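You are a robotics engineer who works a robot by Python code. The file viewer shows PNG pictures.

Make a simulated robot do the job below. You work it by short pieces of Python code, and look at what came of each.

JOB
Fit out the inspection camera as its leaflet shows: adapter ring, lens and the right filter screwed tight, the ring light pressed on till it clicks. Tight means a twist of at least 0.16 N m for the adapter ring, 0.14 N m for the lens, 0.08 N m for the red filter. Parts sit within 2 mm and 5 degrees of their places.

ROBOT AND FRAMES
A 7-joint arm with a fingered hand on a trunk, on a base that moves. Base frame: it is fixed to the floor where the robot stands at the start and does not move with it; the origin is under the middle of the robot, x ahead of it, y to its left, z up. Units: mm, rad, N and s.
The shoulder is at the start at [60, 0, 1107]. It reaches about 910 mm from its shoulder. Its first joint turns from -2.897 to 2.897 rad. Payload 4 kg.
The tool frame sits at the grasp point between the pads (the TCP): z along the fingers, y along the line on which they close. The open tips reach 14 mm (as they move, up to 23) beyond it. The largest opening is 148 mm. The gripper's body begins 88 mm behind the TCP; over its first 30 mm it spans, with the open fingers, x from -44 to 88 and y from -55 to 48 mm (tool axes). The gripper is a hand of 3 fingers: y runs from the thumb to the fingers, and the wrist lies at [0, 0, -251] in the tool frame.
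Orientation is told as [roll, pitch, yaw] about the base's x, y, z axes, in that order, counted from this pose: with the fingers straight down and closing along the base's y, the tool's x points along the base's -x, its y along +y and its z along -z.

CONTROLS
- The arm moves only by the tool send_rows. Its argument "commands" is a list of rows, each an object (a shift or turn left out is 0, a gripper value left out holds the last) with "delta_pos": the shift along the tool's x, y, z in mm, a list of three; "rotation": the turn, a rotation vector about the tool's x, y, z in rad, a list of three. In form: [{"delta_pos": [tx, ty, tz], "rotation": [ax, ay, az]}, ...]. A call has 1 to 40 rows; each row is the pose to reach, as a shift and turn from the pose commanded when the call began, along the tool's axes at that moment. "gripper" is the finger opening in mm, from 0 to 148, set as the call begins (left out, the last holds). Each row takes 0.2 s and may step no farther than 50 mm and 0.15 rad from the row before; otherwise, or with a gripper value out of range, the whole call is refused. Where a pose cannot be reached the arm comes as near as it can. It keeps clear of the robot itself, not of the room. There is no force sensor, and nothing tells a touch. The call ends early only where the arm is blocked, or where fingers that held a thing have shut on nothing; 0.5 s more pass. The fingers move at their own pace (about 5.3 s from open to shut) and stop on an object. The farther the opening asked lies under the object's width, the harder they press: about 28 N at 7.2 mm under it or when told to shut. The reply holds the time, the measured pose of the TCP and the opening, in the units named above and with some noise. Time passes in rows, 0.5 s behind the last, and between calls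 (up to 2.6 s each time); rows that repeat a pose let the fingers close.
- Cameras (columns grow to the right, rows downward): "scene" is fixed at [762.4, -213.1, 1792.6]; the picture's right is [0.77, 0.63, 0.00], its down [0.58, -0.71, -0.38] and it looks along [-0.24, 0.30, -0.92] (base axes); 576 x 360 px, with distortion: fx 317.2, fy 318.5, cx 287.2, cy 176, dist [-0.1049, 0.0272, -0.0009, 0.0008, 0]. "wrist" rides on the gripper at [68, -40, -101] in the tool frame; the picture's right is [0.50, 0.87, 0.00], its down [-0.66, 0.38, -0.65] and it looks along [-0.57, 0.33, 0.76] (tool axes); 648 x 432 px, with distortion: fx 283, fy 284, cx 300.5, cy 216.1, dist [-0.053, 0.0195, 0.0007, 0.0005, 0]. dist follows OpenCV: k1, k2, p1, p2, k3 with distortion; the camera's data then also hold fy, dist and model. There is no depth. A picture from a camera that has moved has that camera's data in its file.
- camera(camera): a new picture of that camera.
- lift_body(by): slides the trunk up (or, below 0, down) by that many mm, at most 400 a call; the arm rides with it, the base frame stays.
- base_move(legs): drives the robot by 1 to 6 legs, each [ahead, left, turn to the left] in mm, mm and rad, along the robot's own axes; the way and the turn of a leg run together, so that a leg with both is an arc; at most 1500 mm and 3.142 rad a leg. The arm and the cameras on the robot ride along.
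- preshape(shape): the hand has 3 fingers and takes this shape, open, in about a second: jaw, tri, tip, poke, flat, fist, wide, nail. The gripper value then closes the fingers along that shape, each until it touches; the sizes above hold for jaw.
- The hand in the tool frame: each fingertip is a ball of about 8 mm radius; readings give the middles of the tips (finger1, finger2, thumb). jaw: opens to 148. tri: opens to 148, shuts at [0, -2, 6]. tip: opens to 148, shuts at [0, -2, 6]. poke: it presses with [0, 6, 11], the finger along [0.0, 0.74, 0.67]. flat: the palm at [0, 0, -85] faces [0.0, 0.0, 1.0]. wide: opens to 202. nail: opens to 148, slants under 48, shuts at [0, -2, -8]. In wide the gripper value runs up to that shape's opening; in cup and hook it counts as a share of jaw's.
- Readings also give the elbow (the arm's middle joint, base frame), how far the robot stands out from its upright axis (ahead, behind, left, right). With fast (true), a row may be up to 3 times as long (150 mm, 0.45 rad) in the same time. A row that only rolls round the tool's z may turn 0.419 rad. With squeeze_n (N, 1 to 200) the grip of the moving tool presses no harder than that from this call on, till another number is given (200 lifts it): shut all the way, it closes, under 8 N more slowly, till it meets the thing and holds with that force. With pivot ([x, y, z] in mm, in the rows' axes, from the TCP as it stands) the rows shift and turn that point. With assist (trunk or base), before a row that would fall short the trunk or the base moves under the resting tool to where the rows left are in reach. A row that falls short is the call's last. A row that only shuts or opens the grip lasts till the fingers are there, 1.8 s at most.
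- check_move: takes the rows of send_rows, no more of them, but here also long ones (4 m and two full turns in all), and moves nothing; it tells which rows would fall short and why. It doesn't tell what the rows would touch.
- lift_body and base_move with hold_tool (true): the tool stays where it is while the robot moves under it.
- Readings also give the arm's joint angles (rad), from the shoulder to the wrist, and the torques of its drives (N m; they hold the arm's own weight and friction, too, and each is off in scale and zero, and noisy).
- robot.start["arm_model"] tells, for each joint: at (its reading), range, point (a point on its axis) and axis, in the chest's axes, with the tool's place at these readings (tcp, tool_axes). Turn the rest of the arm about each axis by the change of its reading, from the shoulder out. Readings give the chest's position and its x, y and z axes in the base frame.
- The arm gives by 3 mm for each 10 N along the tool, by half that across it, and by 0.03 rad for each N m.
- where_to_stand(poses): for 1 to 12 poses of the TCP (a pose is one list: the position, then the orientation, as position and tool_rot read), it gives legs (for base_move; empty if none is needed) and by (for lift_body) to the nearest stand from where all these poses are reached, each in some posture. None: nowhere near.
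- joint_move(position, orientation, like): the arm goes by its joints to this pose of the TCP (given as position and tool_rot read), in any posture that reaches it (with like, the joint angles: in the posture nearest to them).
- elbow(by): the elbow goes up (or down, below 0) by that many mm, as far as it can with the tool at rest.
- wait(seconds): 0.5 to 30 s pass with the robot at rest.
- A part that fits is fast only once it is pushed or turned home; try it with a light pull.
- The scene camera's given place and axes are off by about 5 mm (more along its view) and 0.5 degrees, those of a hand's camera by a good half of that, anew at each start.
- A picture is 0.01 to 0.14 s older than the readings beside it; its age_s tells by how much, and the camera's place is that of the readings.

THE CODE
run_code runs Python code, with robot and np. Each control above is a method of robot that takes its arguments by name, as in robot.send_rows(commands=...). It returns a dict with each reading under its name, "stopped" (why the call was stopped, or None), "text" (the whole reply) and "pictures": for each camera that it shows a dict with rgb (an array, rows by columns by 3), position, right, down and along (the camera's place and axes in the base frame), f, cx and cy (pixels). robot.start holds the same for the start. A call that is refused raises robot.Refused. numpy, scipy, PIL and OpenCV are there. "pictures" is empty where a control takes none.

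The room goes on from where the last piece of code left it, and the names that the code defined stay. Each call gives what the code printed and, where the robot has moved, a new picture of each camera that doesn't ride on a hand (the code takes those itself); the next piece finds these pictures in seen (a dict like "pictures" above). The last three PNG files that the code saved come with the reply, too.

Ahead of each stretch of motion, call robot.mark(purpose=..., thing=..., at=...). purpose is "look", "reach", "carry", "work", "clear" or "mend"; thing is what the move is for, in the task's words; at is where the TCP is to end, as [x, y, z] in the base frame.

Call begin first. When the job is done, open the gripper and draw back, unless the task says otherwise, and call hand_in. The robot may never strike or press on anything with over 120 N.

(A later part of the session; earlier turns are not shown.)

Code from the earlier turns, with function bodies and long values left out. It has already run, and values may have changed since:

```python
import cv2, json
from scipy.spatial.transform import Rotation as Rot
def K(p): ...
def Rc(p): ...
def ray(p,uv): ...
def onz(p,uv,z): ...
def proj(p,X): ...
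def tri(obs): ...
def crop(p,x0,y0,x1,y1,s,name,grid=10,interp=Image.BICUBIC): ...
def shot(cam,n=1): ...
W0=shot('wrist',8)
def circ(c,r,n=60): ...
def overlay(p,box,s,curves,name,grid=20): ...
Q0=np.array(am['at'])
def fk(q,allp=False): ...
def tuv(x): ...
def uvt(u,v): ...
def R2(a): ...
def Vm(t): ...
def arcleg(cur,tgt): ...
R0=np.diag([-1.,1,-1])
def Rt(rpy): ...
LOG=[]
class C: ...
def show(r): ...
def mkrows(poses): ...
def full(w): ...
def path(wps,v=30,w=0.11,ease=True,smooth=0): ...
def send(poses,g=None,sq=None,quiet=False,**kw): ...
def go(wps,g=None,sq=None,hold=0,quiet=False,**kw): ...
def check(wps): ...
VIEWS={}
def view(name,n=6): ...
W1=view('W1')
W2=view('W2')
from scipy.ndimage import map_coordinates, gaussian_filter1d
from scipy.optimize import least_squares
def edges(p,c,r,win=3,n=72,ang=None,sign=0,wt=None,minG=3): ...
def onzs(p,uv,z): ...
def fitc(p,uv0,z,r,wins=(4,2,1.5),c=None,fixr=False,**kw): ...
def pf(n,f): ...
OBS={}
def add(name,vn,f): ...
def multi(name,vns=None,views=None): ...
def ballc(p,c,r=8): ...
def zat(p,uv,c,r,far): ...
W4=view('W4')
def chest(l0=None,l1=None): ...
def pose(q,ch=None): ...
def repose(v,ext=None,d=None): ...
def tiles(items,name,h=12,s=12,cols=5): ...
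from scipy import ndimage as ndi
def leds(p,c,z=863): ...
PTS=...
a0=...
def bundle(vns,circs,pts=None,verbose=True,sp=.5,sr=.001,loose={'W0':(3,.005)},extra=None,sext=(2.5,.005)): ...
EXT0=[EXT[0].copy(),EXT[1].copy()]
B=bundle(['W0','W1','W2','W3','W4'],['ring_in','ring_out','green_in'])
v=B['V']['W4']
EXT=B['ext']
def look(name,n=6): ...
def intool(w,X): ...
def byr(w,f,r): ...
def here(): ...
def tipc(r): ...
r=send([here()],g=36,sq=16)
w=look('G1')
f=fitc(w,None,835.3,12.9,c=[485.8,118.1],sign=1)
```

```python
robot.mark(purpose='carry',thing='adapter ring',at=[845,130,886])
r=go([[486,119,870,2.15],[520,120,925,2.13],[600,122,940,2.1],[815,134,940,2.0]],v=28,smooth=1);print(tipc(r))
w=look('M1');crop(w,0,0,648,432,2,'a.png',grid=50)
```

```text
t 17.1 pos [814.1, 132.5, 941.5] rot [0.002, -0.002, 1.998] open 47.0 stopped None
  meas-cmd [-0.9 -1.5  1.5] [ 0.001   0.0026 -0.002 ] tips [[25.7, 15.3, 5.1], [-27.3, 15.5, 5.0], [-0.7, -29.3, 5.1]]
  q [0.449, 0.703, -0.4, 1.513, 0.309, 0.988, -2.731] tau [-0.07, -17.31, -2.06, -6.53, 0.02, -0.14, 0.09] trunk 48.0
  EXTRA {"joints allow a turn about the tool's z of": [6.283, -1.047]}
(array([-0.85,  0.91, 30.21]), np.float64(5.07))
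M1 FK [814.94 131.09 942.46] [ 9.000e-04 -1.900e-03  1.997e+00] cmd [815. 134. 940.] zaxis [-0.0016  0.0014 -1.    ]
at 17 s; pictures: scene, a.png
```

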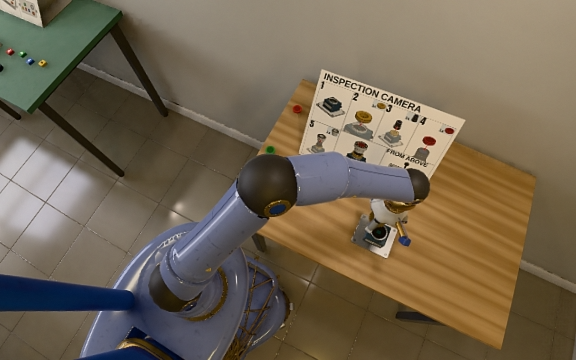

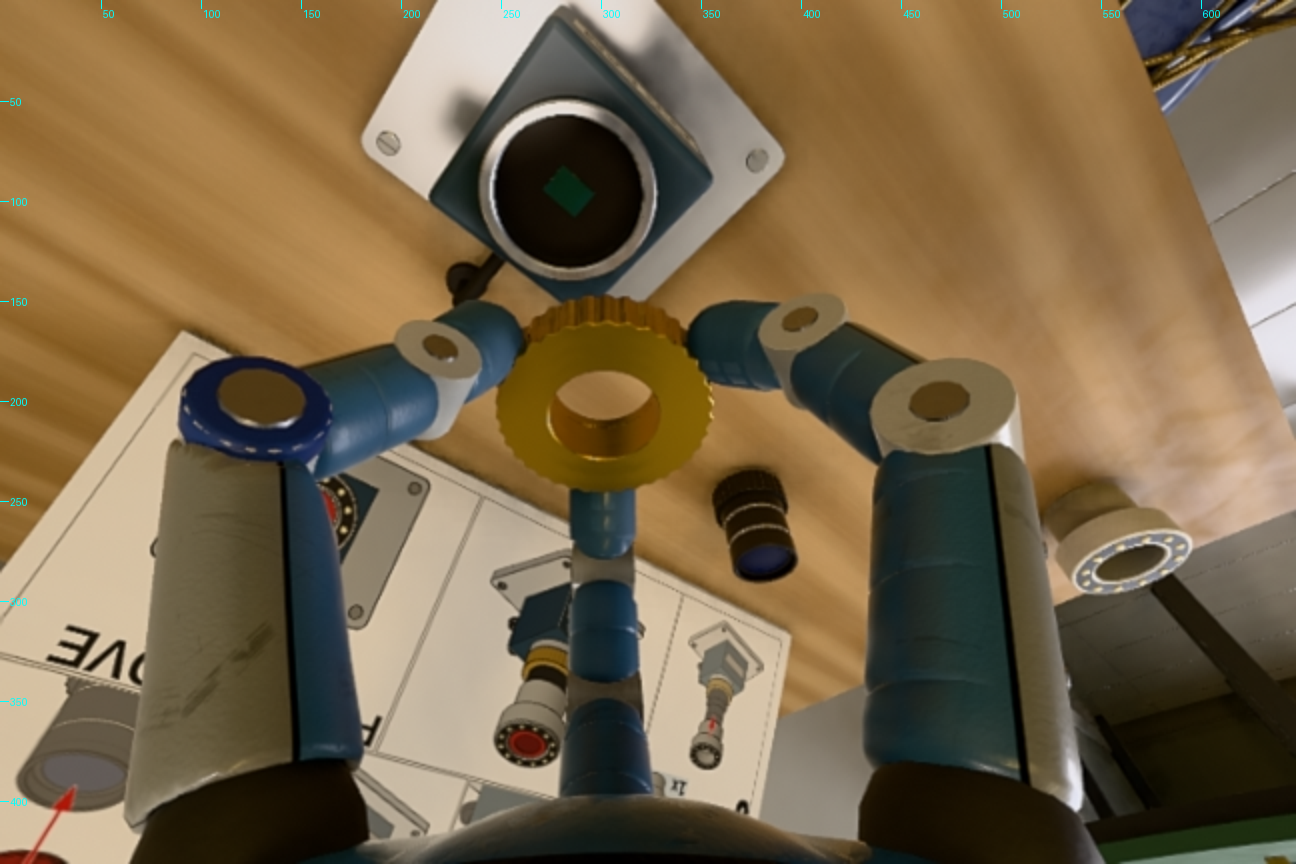

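```python
M1=w
crop(w,225,35,345,160,10,'a.png')
tiles([(w,(193.5,71.5),'sBR'),(w,(378,80),'sFL'),(w,(395,317),'BL'),(w,(91,165),'BR'),(W1,(56,135),'BR1'),(W0,(338.4,325.2),'BR0'),(W1,(162.8,48.5),'sFL1')],'b.png')
crop(w,340,220,420,300,12,'c.png')
print(tri([(B['V']['W1'],(100.4,67.9)),(M1,(284,96))]))
```

```text
(array([843.62141387, 123.07316773, 878.67802089]), [0.9946881683875822, 0.9946881683875641])
at 17 s; pictures: a.png, b.png, c.png
```

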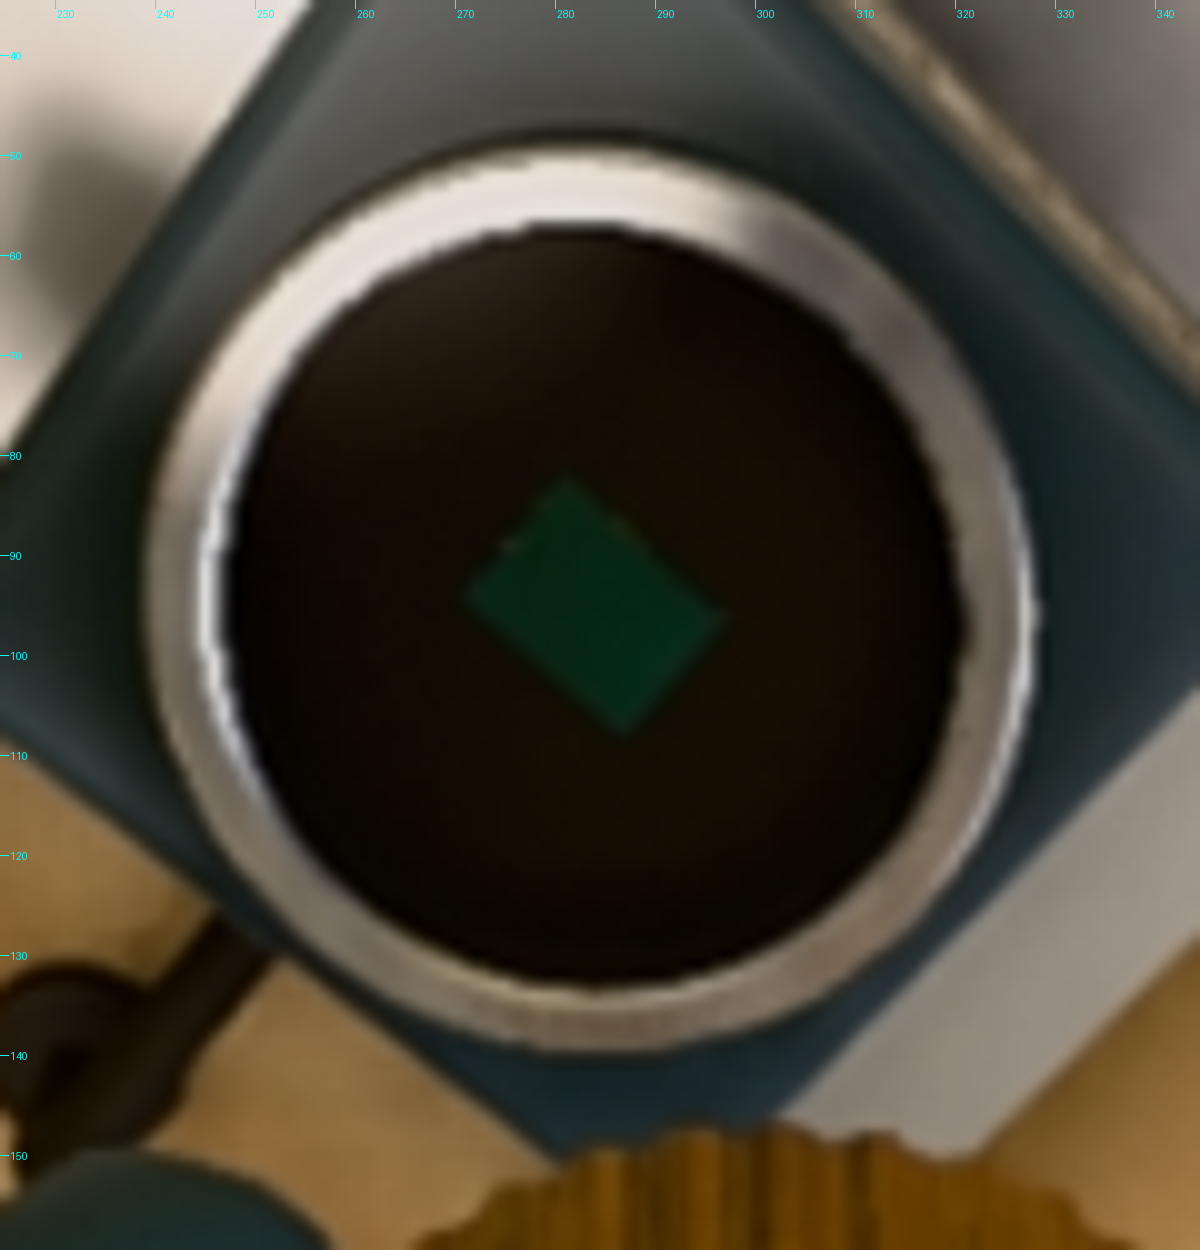

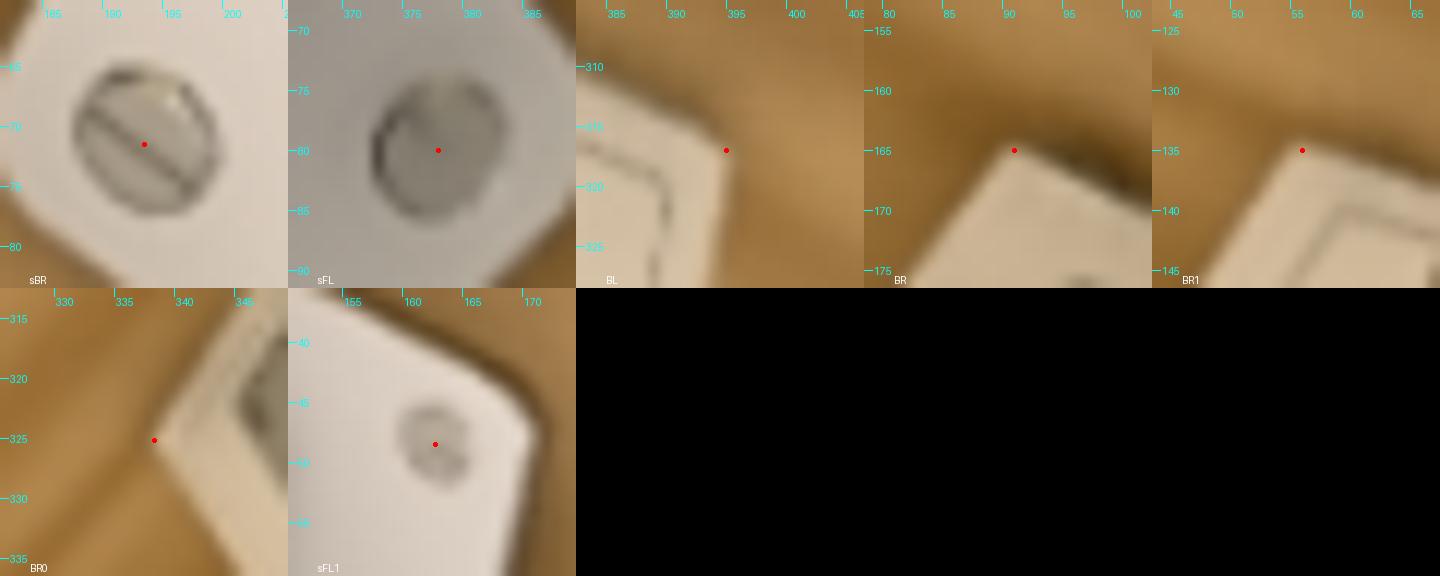

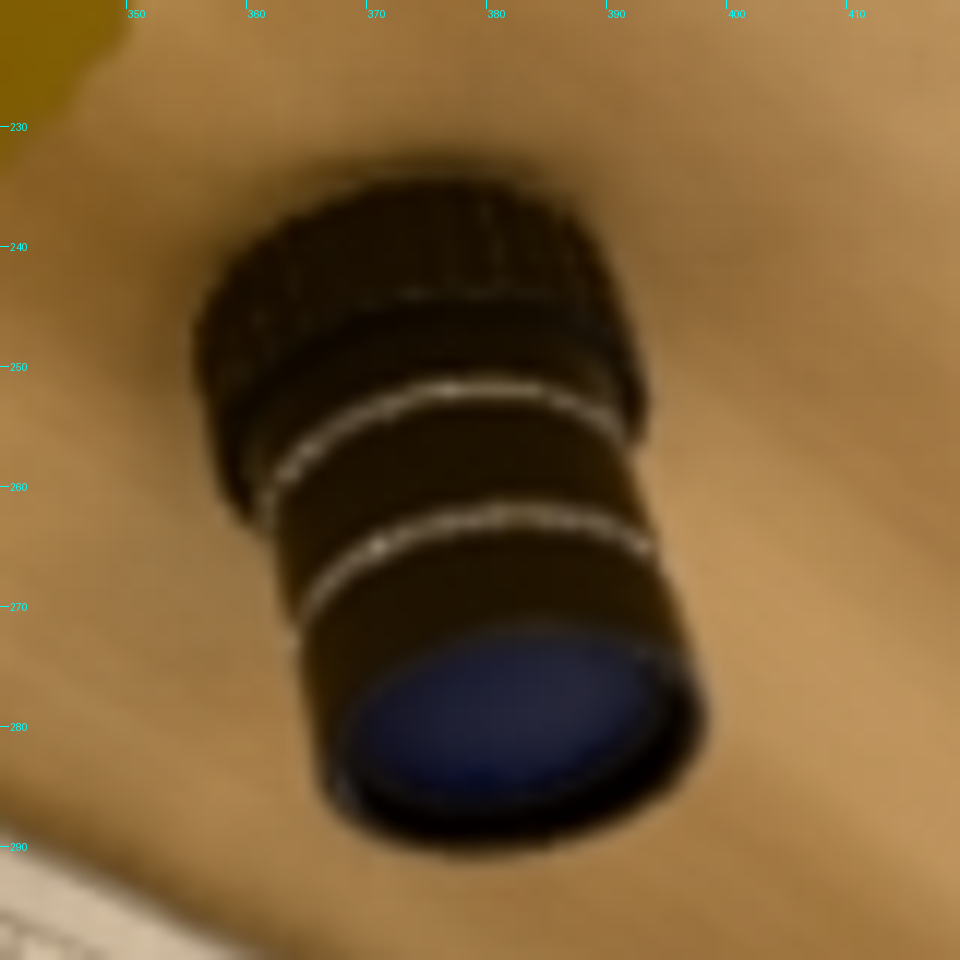

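```python
PTS['BL']['M1']=(395.4,316.9);PTS['BR']={'M1':(90.7,164.3),'W1':(55,134.3),'W0':(338.2,325.2)}
PTS['sFL']={'M1':(378,79.9),'W1':(162.6,48.4)};PTS['sensor']={'M1':(283.9,95.3),'W1':(102.4,66.8)}
add('mount_in','M1',fitc(M1,(284,96),877,21,sign=1))
def far(p,c,half=80,n=40,flip=False):
    d=np.array(c[:2])-p['position'][:2];a=np.arctan2(d[1],d[0])+(np.pi if flip else 0);return a+np.radians(np.linspace(-half,half,n))
for vn in('W0','W1','W2','M1'):
    v=B['V'].get(vn,M1);uv={'W0':(345.9,278),'W1':(224.8,170.5),'W2':(146.5,88),'M1':(382.5,281)}[vn]
    add('lens_top',vn,fitc(v,uv,872,16,ang=far(v,[641,151]),sign=1,wins=(3,2,1.5)))
for vn in('W1','M1'):
    v=B['V'].get(vn,M1);add('mount_out',vn,fitc(v,OBS['mount_in'][vn]['uv'],878,25,ang=far(v,[843,123]),sign=-1,wins=(2,1.5)))
B=bundle(['W0','W1','W2','W3','W4','W5','M1'],['ring_in','ring_out','green_in','mount_in','mount_out','lens_top'])
EXT=B['ext'];v=B['V']['M1']
f=fitc(v,(302.9,208.5),v['P'][2]-0.3,12.9,sign=1);pf('held',f);print(intool(v,f['c']))
```

```text
mount_in@M1 [842.92 123.56 877.  ] r 21.58 rms 0.11 n 63 [283.6  98.3]
lens_top@W0 [641.76 152.56 872.  ] r 15.46 rms 0.09 n 25 [346.  278.9]
lens_top@W1 [642.86 152.7  872.  ] r 16.20 rms 0.10 n 39 [224.9 170.6]
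lens_top@W2 [642.31 152.87 872.  ] r 16.42 rms 0.11 n 40 [147.   88.7]
lens_top@M1 [642.84 153.   872.  ] r 16.31 rms 0.16 n 39 [382.  281.3]
mount_out@W1 [843.62 124.64 878.  ] r 24.90 rms 0.17 n 34 [100.2  67.9]
mount_out@M1 [843.2 123.3 878. ] r 25.59 rms 0.09 n 40 [283.6  98.2]
ext [ 2.87 -1.97 -0.02] [ 0.0022  0.0027 -0.0018] sd [1.47 1.49 2.5 ] [0.0014 0.0016 0.0019] bias -0.24 cost 110.6 1300
  W0 [ 1.33 -1.32 -0.04] [ 0.0027 -0.0026 -0.0019]
  W1 [-0.43 -0.12  0.5 ] [0.0003 0.0001 0.0005]
  W2 [ 0.12 -0.46 -0.22] [-0.0004  0.0003  0.0002]
  W3 [0.3  0.04 0.25] [ 0.     -0.0004 -0.0006]
  W4 [ 0.14  0.35 -0.29] [-0.0002  0.0005 -0.0006]
  W5 [ 0.02 -0.    0.25] [ 0.0001 -0.     -0.    ]
  M1 [-0.21  0.21 -0.49] [ 0.0001 -0.0008  0.0007]
  BL [485.42 192.76 824.36]
  t1 [ 430.57 -127.1   818.08]
  t2 [299.56 450.65 822.53]
  red [370.78 328.61 831.17]
  BR [888.81 308.13 827.63]
  sFL [804.66  71.21 829.6 ]
  sensor [844.75 122.2  874.55]
  ring_in [487.2  117.43 835.35  12.91] sd [1.43 1.43 2.55 0.06]
  ring_out [486.92 117.76 834.91  24.71] sd [1.45 1.43 2.58 0.1 ]
  green_in [404.56 139.84 830.28  11.65] sd [1.41 1.42 2.56 0.07]
  mount_in [844.61 122.24 879.42  21.34] sd [1.6  1.64 2.61 0.09]
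  mount_out [844.57 122.29 879.3   25.22] sd [1.61 1.65 2.65 0.19]
  lens_top [643.99 152.54 871.16  16.29] sd [1.54 1.5  2.57 0.14]
held [814.61 130.71 941.67] r 12.88 rms 0.15 n 41 [302.4 208.2]
[0.48716963 0.36176078 0.29921017]
at 17 s; pictures: none, as the robot has not moved
```

```python
nH=np.r_[cv2.undistortPoints(np.array([[[302.8,208.5]]]),K(W1),W1['dist'])[0,0],1]
def ex_tips(e0,e1):
    d=e1@nH;X=e0+d*((0.3+(e0[2]-EXT0[0][2]))-e0[2])/d[2];return (X[:2]-[-0.75,0.85])/0.35
B=bundle(['W0','W1','W2','W3','W4','W5','M1'],['ring_in','ring_out','green_in','mount_in','mount_out','lens_top'],extra=ex_tips,verbose=False);EXT=B['ext'];v=B['V']['M1']
hc=onz(v,(302.8,208.5),v['P'][2]-.3);d=B['mount_in'][:2]-hc[:2];print(hc,d,v['P'])
yaw=2.15
r=go([[C.p[0]+d[0]*.8,C.p[1]+d[1]*.8,918,2.12],[C.p[0]+d[0],C.p[1]+d[1],898,yaw]],v=12,smooth=1);print(tipc(r))
w=look('M2');crop(w,170,55,440,270,5,'a.png',grid=20)
```

```text
ext [ 1.73 -1.84 -0.03] [ 0.0018  0.0028 -0.0024] sd [0.41 0.39 2.5 ] [0.0014 0.0015 0.0018] bias -0.24 cost 110.9 1302
  ring_in [486.49 118.22 835.42  12.9 ] sd [0.49 0.45 2.55 0.06]
  ring_out [486.21 118.55 834.99  24.7 ] sd [0.52 0.46 2.57 0.1 ]
  green_in [403.86 140.59 830.39  11.65] sd [0.59 0.51 2.56 0.07]
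  mount_in [843.91 123.27 879.35  21.34] sd [0.51 0.68 2.61 0.09]
  mount_out [843.86 123.32 879.21  25.22] sd [0.51 0.69 2.65 0.19]
  lens_top [643.25 153.44 871.15  16.29] sd [0.45 0.52 2.57 0.14]
[813.64059758 131.68442918 941.59708642] [30.27002421 -8.41938907] [814.70890716 131.39501698 941.89708642]
t 19.1 pos [844.3, 125.3, 898.6] rot [0.001, 0.002, 2.15] open 47.0 stopped None
  meas-cmd [-1.  -0.3  0.6] [-0.0022 -0.0003 -0.    ] tips [[25.4, 14.2, 5.2], [-27.3, 15.5, 5.0], [-0.7, -29.3, 5.1]]
  q [0.644, 0.77, -0.19, 1.491, 0.166, 0.897, -2.836] tau [0.25, -18.78, -1.14, -5.91, 0.11, -0.13, 0.05] trunk 48.0
  EXTRA {"joints allow a turn about the tool's z of": [6.283, -0.873]}
(array([-1.3 ,  0.64, 29.95]), np.float64(5.1))
M2 FK [844.39 124.31 899.19] [-4.0000e-04  2.5000e-03  2.1514e+00] cmd [845.3 125.6 898. ] zaxis [ 0.0017 -0.0018 -1.    ]
at 19 s; pictures: scene, a.png
```

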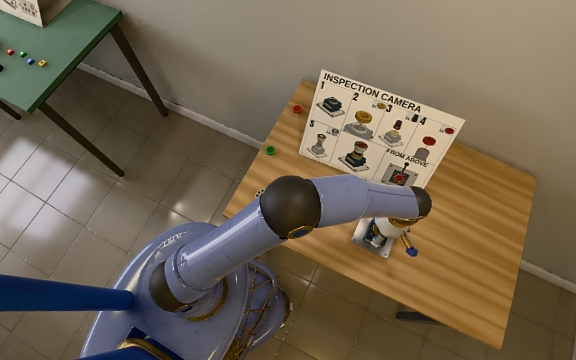

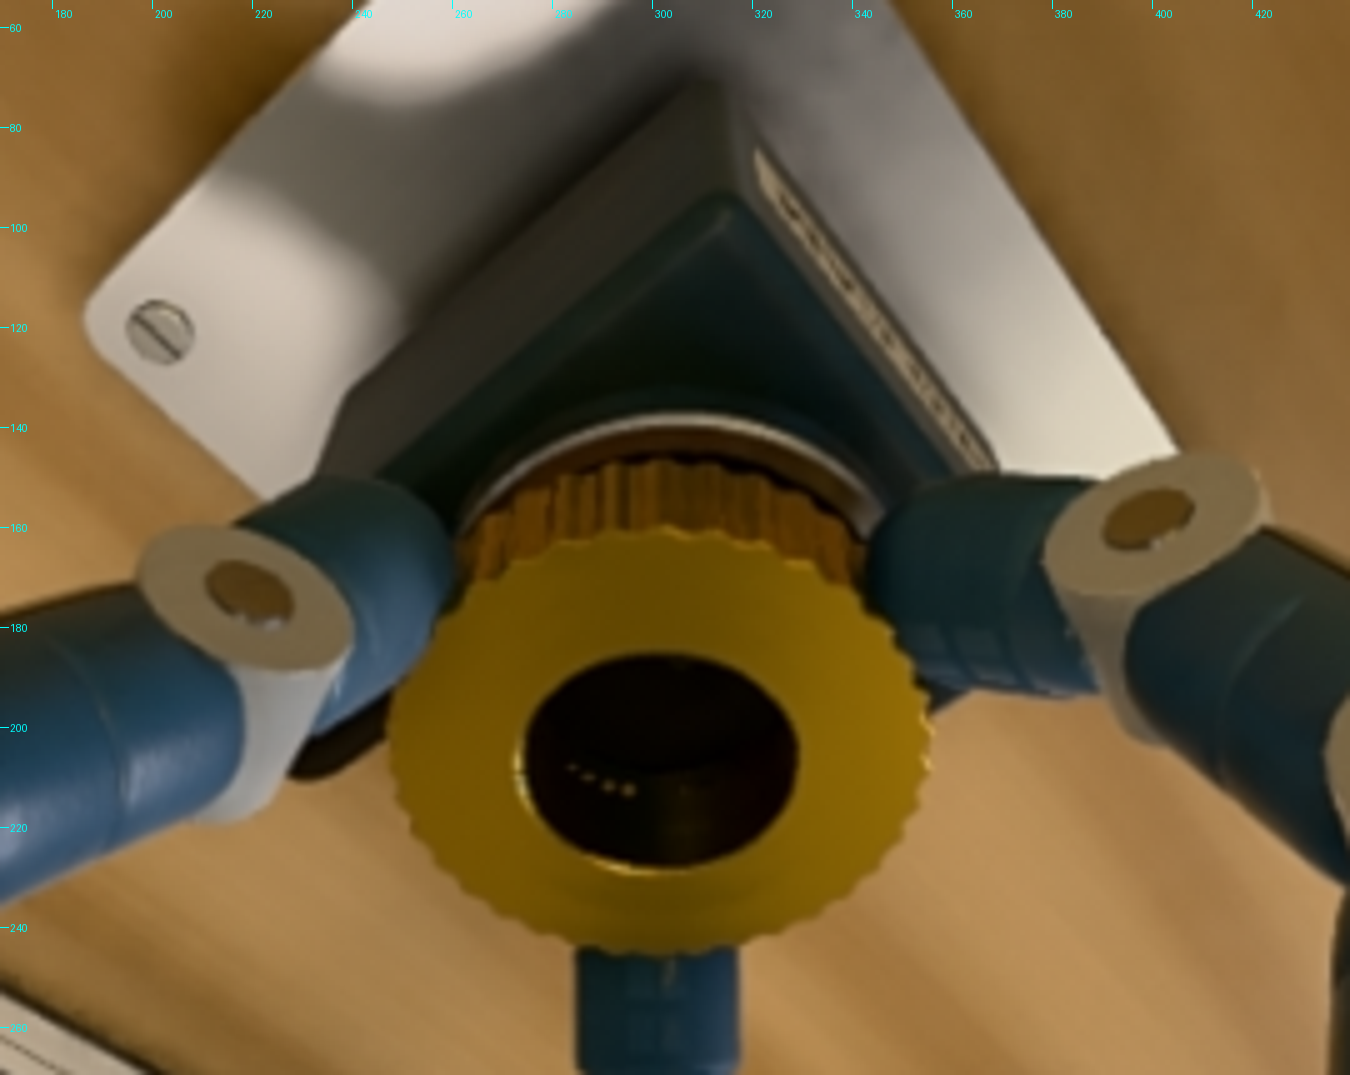

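```python
MNT=B['mount_out'][:3].copy()
f=fitc(w,(302,208),w['P'][2]-0.3,12.9,sign=1);pf('held',f);print(intool(w,f['c']))
g=fitc(w,None,MNT[2],25.2,c=MNT,ang=far(w,MNT,50,flip=True),sign=1,wins=(3,2),fixr=True);pf('collar top',g)
X=tri([(B['V']['M1'],(193.6,71.3)),(w,(201.5,121.2))]);print(X, onz(B['V']['M1'],(193.6,71.3),829.6),onz(w,(201.5,121.2),829.6))
overlay(w,(230,120,380,260),8,[(circ(MNT,25.2),'red'),(circ(MNT,21.3),'lime'),(circ(f['c']-[0,0,11.5],24.7),'cyan')],'a.png',grid=10)
```

```text
held [843.81 124.82 898.89] r 12.77 rms 0.09 n 72 [301.6 208. ]
[-0.74779768  0.2095005   0.29806407]
collar top [842.24 123.48 879.21] r 25.20 rms 0.10 n 39 [305.1 185.3]
(array([884.20496589, 174.04831934, 830.70462285]), [0.2914383201842487, 0.29143832018417754]) [884.31508678 174.81421956 829.6       ] [883.91493547 174.2937323  829.6       ]
at 19 s; pictures: a.png
```

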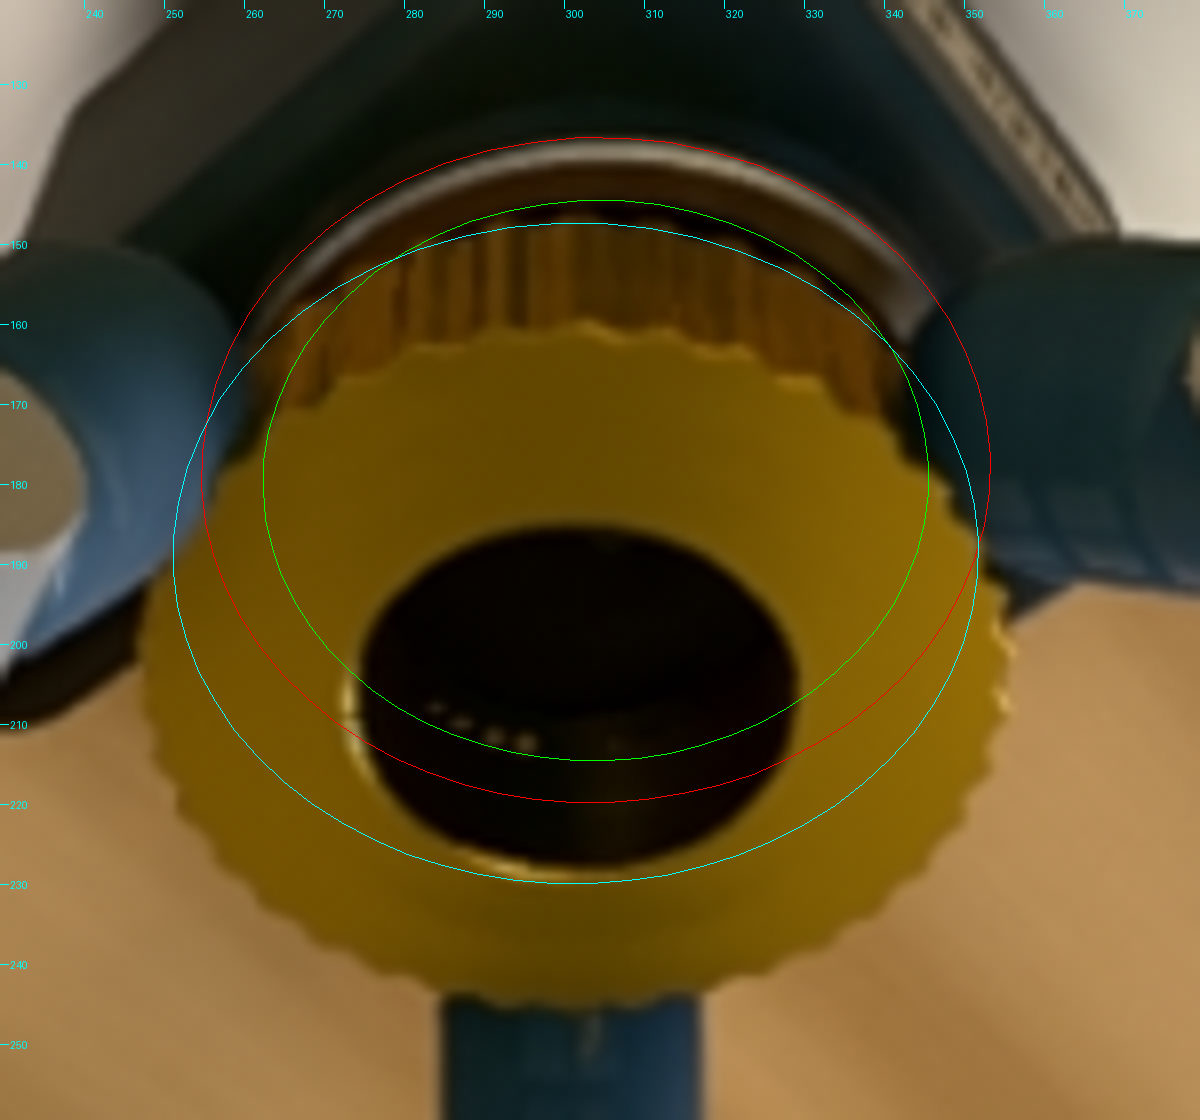

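```python
x,y=C.p[0]-0.5,C.p[1]-1.9
r=go([[x,y,896,yaw],[x,y,890.8,yaw]],v=2.5,ease=False);print(tipc(r))
w=look('M3');f=fitc(w,(302,208),w['P'][2]-0.3,12.9,sign=1);pf('held',f);print(intool(w,f['c']))
overlay(w,(180,100,400,260),6,[(circ(MNT,25.2),'red')],'a.png',grid=10)
```

```text
t 20.2 pos [843.0, 124.1, 892.7] rot [0.001, 0.0, 2.15] open 46.9 stopped None
  meas-cmd [-1.8  0.4  1.9] [-0.0005  0.0008 -0.    ] tips [[25.5, 14.5, 5.2], [-27.3, 15.5, 5.0], [-0.7, -29.3, 5.1]]
  q [0.679, 0.773, -0.141, 1.499, 0.127, 0.878, -2.812] tau [1.82, -18.4, -2.15, -6.07, -0.52, -0.7, 0.05] trunk 48.0
  EXTRA {"joints allow a turn about the tool's z of": [6.283, -0.873]}
(array([-1.17,  0.72, 30.02]), np.float64(5.1))
M3 FK [844.73 123.01 893.43] [-8.0000e-04  5.0000e-04  2.1513e+00] cmd [844.8 123.7 890.8] zaxis [ 1.e-03  1.e-04 -1.e+00]
held [843.34 123.45 893.13] r 12.82 rms 0.07 n 72 [302.5 209.2]
[-1.13852287  0.9249753   0.29869414]
at 20 s; pictures: scene, a.png
```

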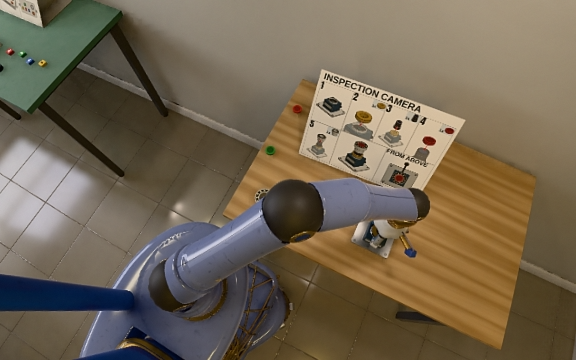

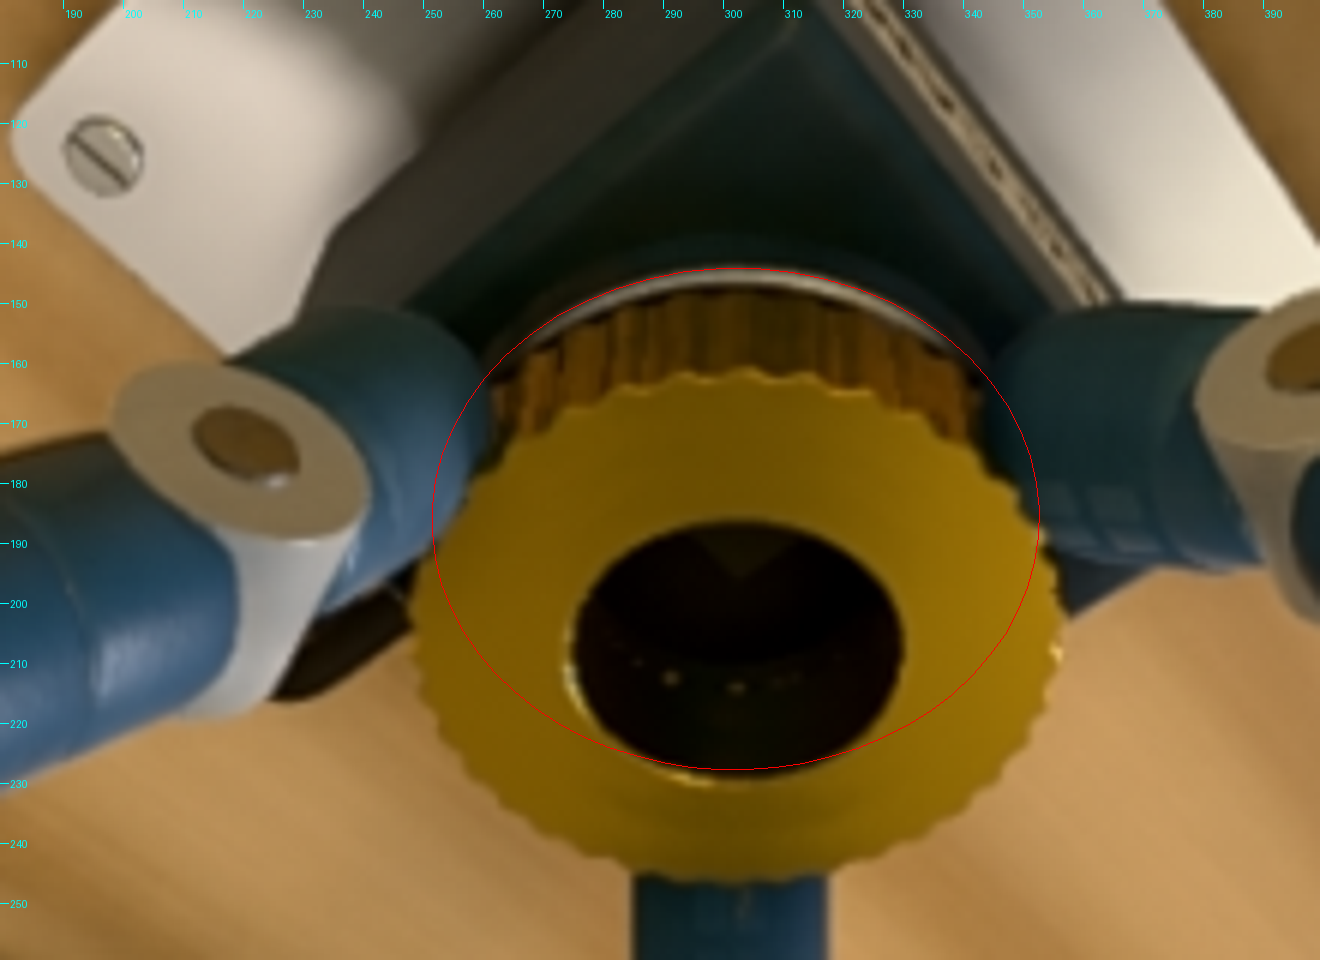

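```python
def grav_basis(q):
    p,R,ps,ax=fk(np.array(q),True);pts_=[(ps[3],3),(ps[4],4),(ps[5],5),(p,7)]
    return np.array([[ (ax[i]@np.cross((X-ps[i])/1000,[0,0,9.81]) if i<n else 0) for X,n in pts_] for i in range(7)])
FREE=[robot.start]+[LOG[i][2] for i in (0,1,2,3,5,6)]
def fitgrav():
    global GM
    Bs=[grav_basis(x['joint angles']) for x in FREE];T=[np.array(x['joint torques']) for x in FREE]
    def f(x): return np.concatenate([((1+x[11:18])*(b@x[:4])+x[4:11]-t)/SIG for b,t in zip(Bs,T)]+[x[4:11]/.3,x[11:18]/.04,x[:4]/3])
    s=least_squares(f,np.zeros(18));GM=s.x;print(s.x.round(2),s.fun.std())
SIG=np.array([.2,.25,.12,.12,.06,.05,.03]);fitgrav()
def force(r,zoff=10):
    q=r['joint angles'];dt=(np.array(r['joint torques'])-GM[4:11])/(1+GM[11:18])-grav_basis(q)@GM[:4]
    p,R,ps,ax=fk(np.array(q),True);p=p+R[:,2]*zoff
    J=np.array([np.r_[np.cross(ax[i],(p-ps[i])/1000),ax[i]@R[:,2]] for i in range(7)])
    F=np.linalg.lstsq(J/SIG[:,None],dt/SIG,rcond=None)[0];Ca=np.array(r['chest axes']).T
    print('  F by robot',(Ca@F[:3]).round(1),'twist %.3f'%F[3],'tau7 %.3f'%dt[6],'res',((J@F-dt)/SIG).std().round(1));return np.r_[Ca@F[:3],F[3]]
for L in LOG: force(L[2])
```

```text
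[ 2.86  0.23  0.77  1.32  0.14 -0.18  0.02  0.09  0.05 -0.1   0.05 -0.
 -0.01 -0.02  0.03 -0.   -0.   -0.  ] 0.8979602186335303
  F by robot [ 0.1 -0.1 -0.1] twist -0.006 tau7 -0.021 res 0.7
  F by robot [-0.  -0.1  0.1] twist -0.011 tau7 -0.021 res 0.7
  F by robot [ 0.  -0.   0.2] twist -0.009 tau7 -0.001 res 0.5
  F by robot [-0.1 -0.1  0.2] twist -0.002 tau7 -0.001 res 0.6
  F by robot [-0.3  0.4  0.2] twist 0.022 tau7 0.049 res 1.7
  F by robot [ 0.1  0.4 -0. ] twist 0.018 tau7 0.039 res 1.8
  F by robot [ 0.1  0.1 -0.3] twist 0.012 tau7 -0.001 res 0.5
  F by robot [ 3.5  0.1 -2.2] twist -0.006 tau7 -0.001 res 0.5
at 20 s; pictures: none, as the robot has not moved
```

```python
robot.mark(purpose='work',thing='adapter ring',at=[843.5,123.4,891])
def turn(a,dz=0,dxy=(0,0),step=.3,sq=None,g=None):
    h=here();rows=[];h=h.copy()
    if dz or any(dxy):
        h[:3]+=[dxy[0],dxy[1],dz];h[5]-=np.sign(a)*min(.08,abs(a));rows.append(h.copy());a-=np.sign(a)*min(.08,abs(a))
    n=int(np.ceil(abs(a)/step))
    for i in range(n):
        k=h.copy();k[5]-=a*(i+1)/n;rows.append(k)
    r=send(rows,sq=sq,g=g);force(r);print('  tips',tipc(r));return r
def ringlook(name):
    w=look(name,4);f=fitc(w,(302,208),w['P'][2]-0.3,12.9,sign=1);pf('held',f);print(intool(w,f['c']))
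    overlay(w,(180,100,400,260),6,[(circ(MNT,25.2),'red')],'a.png',grid=10);return w
r=turn(1.8,dz=-1.0,dxy=(-1.1,0.3),sq=12);w=ringlook('M4')
```

```text
t 22.0 pos [841.2, 124.7, 892.6] rot [0.001, 0.001, 0.354] open 48.2 stopped None
  meas-cmd [-2.5  0.7  2.8] [0.0006 0.0013 0.004 ] tips [[26.2, 14.3, 4.6], [-27.3, 15.5, 5.0], [-0.7, -29.3, 5.1]]
  q [0.419, 0.838, -0.541, 1.503, 0.497, 0.939, -1.262] tau [0.25, -16.52, -3.28, -5.14, 0.03, -0.22, 0.13] trunk 48.0
  EXTRA {"joints allow a turn about the tool's z of": [4.538, -2.793]}
  F by robot [ 0.7  0.2 -3. ] twist 0.072 tau7 0.079 res 1.7
  tips (array([-0.86,  0.9 , 30.2 ]), np.float64(4.9))
M4 FK [843.27 123.13 893.15] [2.200e-03 3.000e-04 3.521e-01] cmd [843.7 124.  889.8] zaxis [-0.0011  0.002  -1.    ]
held [844.09 123.81 892.85] r 12.85 rms 0.07 n 72 [301.5 208.5]
[-1.0068228   0.34692646  0.30043089]
at 22 s; pictures: scene, a.png
```

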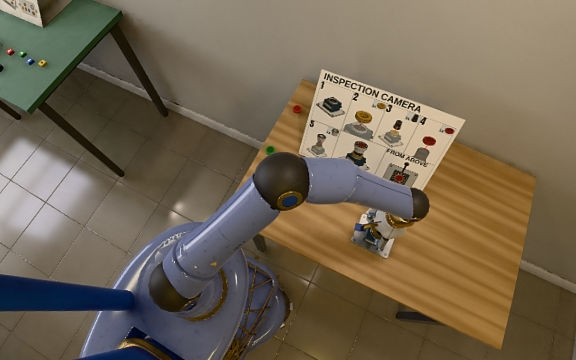

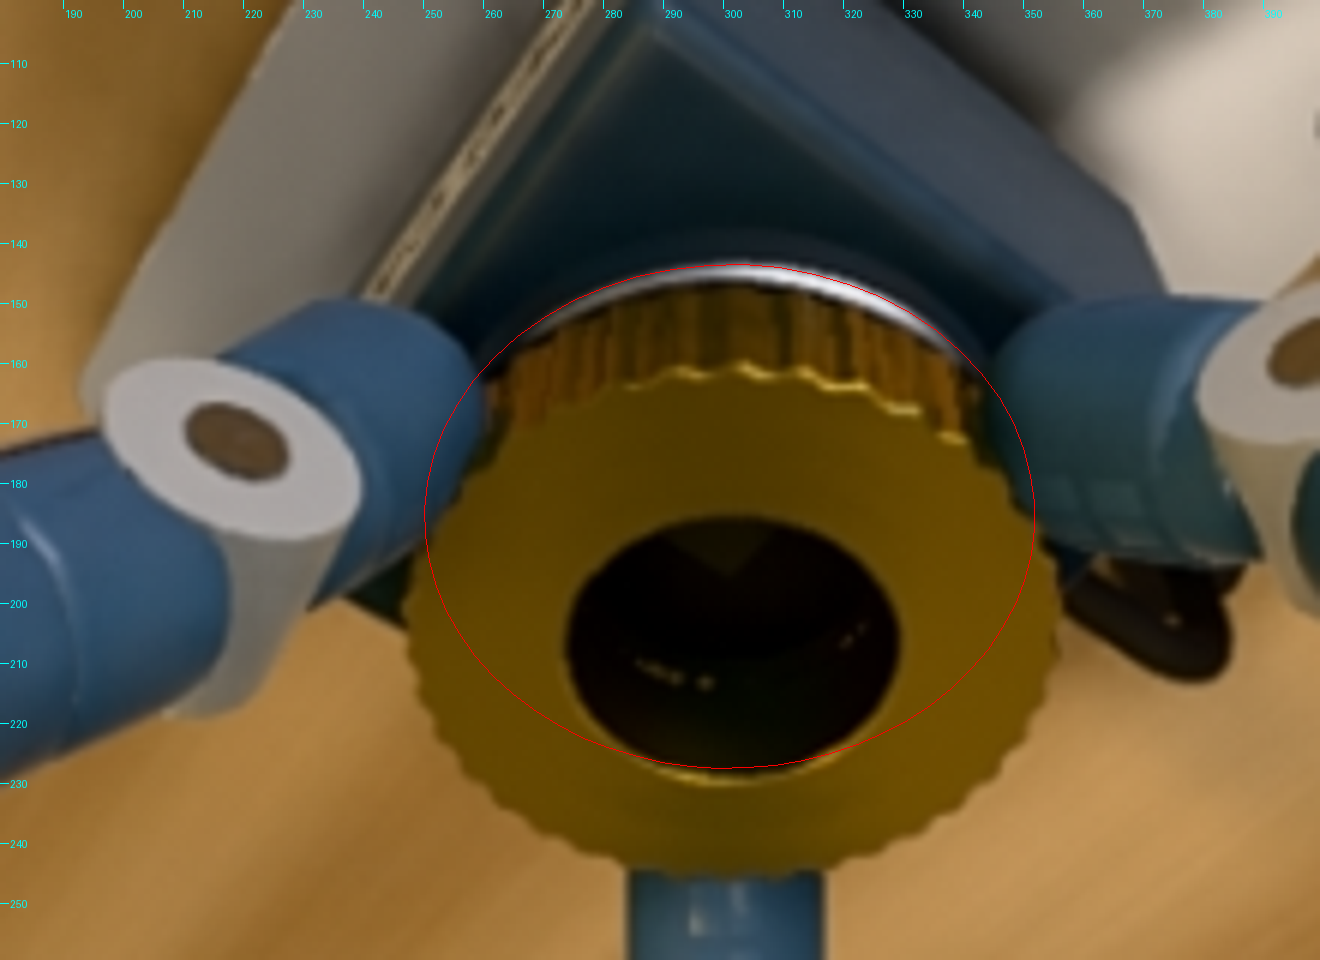

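```python
r=turn(2.1);w=ringlook('M5')
if force(r)[3]<0.15:
    r=turn(2.0);w=ringlook('M6')
```

```text
t 24.0 pos [842.8, 125.2, 892.6] rot [-0.004, 0.001, -1.744] open 48.3 stopped None
  meas-cmd [-0.9  1.2  2.8] [0.0017 0.0038 0.006 ] tips [[26.2, 14.3, 4.6], [-27.6, 14.0, 4.8], [-1.0, -31.2, 5.9]]
  q [0.199, 1.007, -0.948, 1.499, 0.883, 1.101, 0.606] tau [0.77, -16.54, -6.54, -3.12, -0.41, -0.09, 0.07] trunk 48.0
  EXTRA {"joints allow a turn about the tool's z of": [2.443, -4.887]}
  F by robot [ 1.  -2.2 -1.4] twist 0.030 tau7 0.019 res 1.8
  tips (array([-0.62, -0.55, 30.65]), np.float64(5.1))
M5 FK [844.37 123.41 892.31] [-0.0024  0.0022 -1.7467] cmd [843.7 124.  889.8] zaxis [-0.002   0.0026 -1.    ]
held [844.37 122.76 892.01] r 12.93 rms 0.09 n 69 [301.5 207.8]
[-0.64197111  0.11157512  0.29831237]
  F by robot [ 1.  -2.2 -1.4] twist 0.030 tau7 0.019 res 1.8
t 25.7 pos [844.9, 123.5, 893.5] rot [-0.003, -0.001, 2.531] open 48.7 stopped None
  meas-cmd [ 1.2 -0.5  3.7] [ 0.003  -0.0009 -0.0022] tips [[26.3, 15.3, 5.2], [-27.6, 14.0, 4.8], [0.4, -29.6, 4.8]]
  q [0.087, 1.19, -1.23, 1.504, 1.154, 1.281, 2.491] tau [0.06, -18.03, -7.17, -3.15, -0.08, -0.02, 0.04] trunk 48.0
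  EXTRA {"joints allow a turn about the tool's z of": [0.524, -6.283]}
  F by robot [-0.3 -0.2 -0.1] twist -0.035 tau7 -0.011 res 1.1
  tips (array([-0.31,  0.73, 30.34]), np.float64(4.93))
M6 FK [843.4  123.48 892.35] [-3.1000e-03 -2.2000e-03  2.5293e+00] cmd [843.7 124.  889.8] zaxis [-0.      0.0038 -1.    ]
held [842.22 123.96 892.05] r 12.92 rms 0.08 n 70 [301.2 208.8]
[-1.2385023   0.28840469  0.30184586]
at 26 s; pictures: scene, a.png
```

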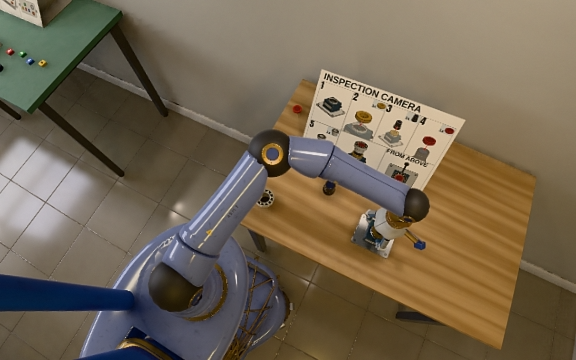

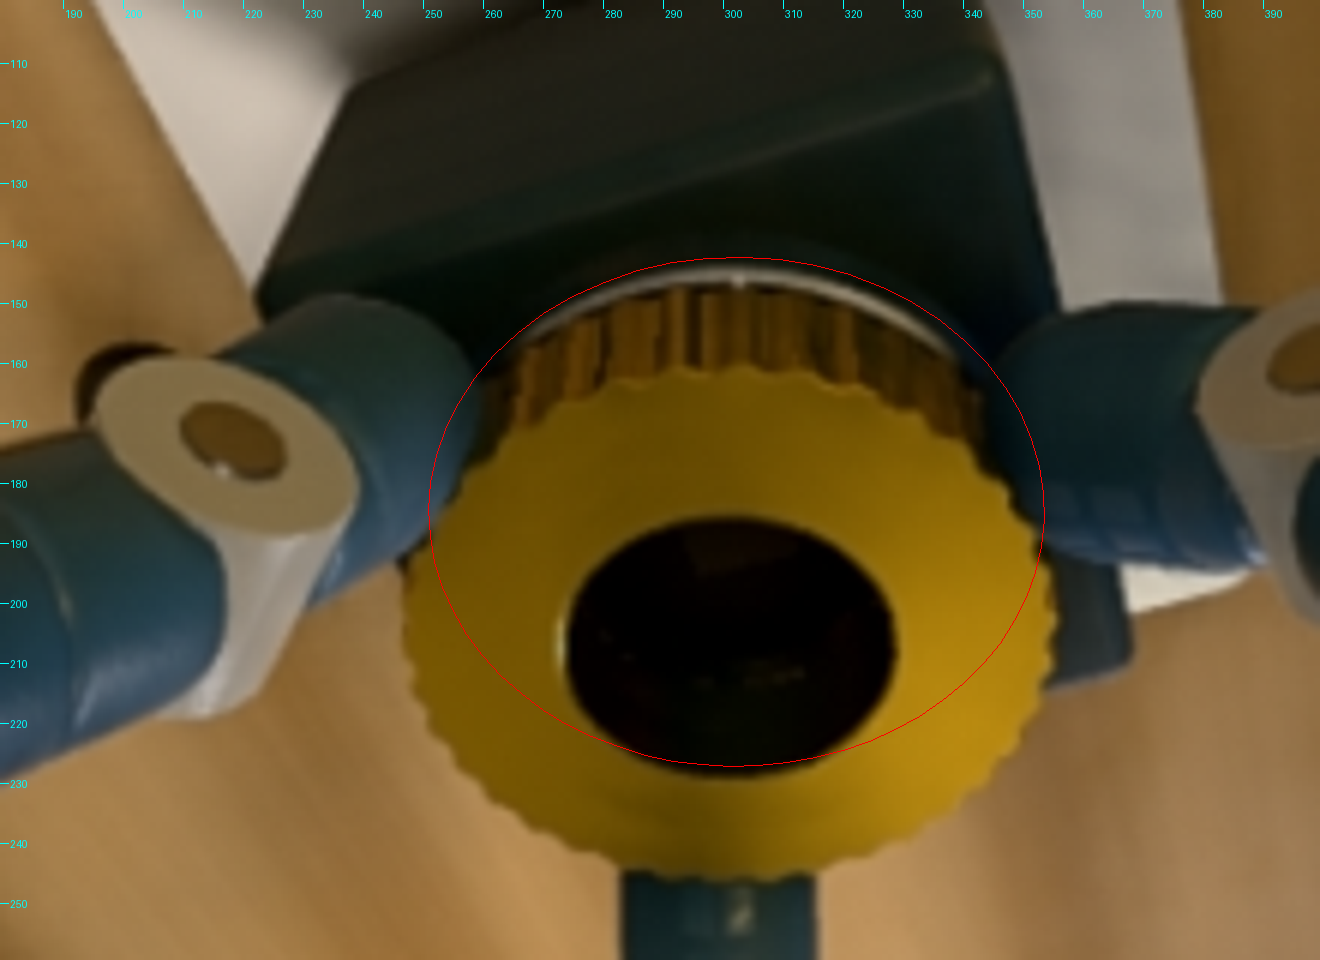

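```python
def rewind(a,g,dz=0):
    h=here();n=int(np.ceil(a/.41));rows=[h.copy()]
    for i in range(n):
        k=h.copy();k[5]+=a*(i+1)/n;rows.append(k)
    r=send(rows,g=g);force(r);return r
def gripturn(a,g,dz=0,sq=None,step=.3,dxy=(0,0)):
    h=here();rows=[h.copy()]
    if dz or any(dxy): h[:3]+=[dxy[0],dxy[1],dz];h[5]-=.1;a-=.1;rows.append(h.copy())
    n=int(np.ceil(a/step))
    for i in range(n):
        k=h.copy();k[5]-=a*(i+1)/n;rows.append(k)
    r=send(rows,g=g,sq=sq);force(r);print('  tips',tipc(r));return r
r=rewind(5.9,58);w=look('M7');f=fitc(w,(302,208),892,12.9,sign=1);add('ringm_in','M7',f);print(intool(w,f['c']))
overlay(w,(180,100,400,260),6,[(circ(MNT,25.2),'red')],'a.png',grid=10)
```

```text
t 30.2 pos [844.2, 124.0, 892.2] rot [-0.002, 0.003, 2.154] open 58.5 stopped None
  meas-cmd [0.5 0.  2.4] [-0.0014 -0.0033  0.004 ] tips [[31.7, 17.6, 6.3], [-32.0, 18.2, 5.7], [0.0, -36.4, 5.9]]
  q [0.688, 0.771, -0.126, 1.503, 0.112, 0.873, -2.805] tau [-0.26, -18.47, -1.11, -5.64, 0.06, -0.15, 0.09] trunk 48.0
  EXTRA {"joints allow a turn about the tool's z of": [6.283, -0.873]}
  F by robot [ 0.3 -0.  -1. ] twist 0.044 tau7 0.039 res 1.2
M7 FK [843.97 122.88 893.06] [-2.4000e-03  1.2000e-03  2.1552e+00] cmd [843.7 124.  889.8] zaxis [ 2.6e-03  3.0e-04 -1.0e+00]
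ringm_in@M7 [841.4  124.32 892.  ] r 13.05 rms 0.10 n 71 [301.6 210.6]
[-2.61893517  1.35319451  1.05688768]
at 30 s; pictures: scene, a.png
```

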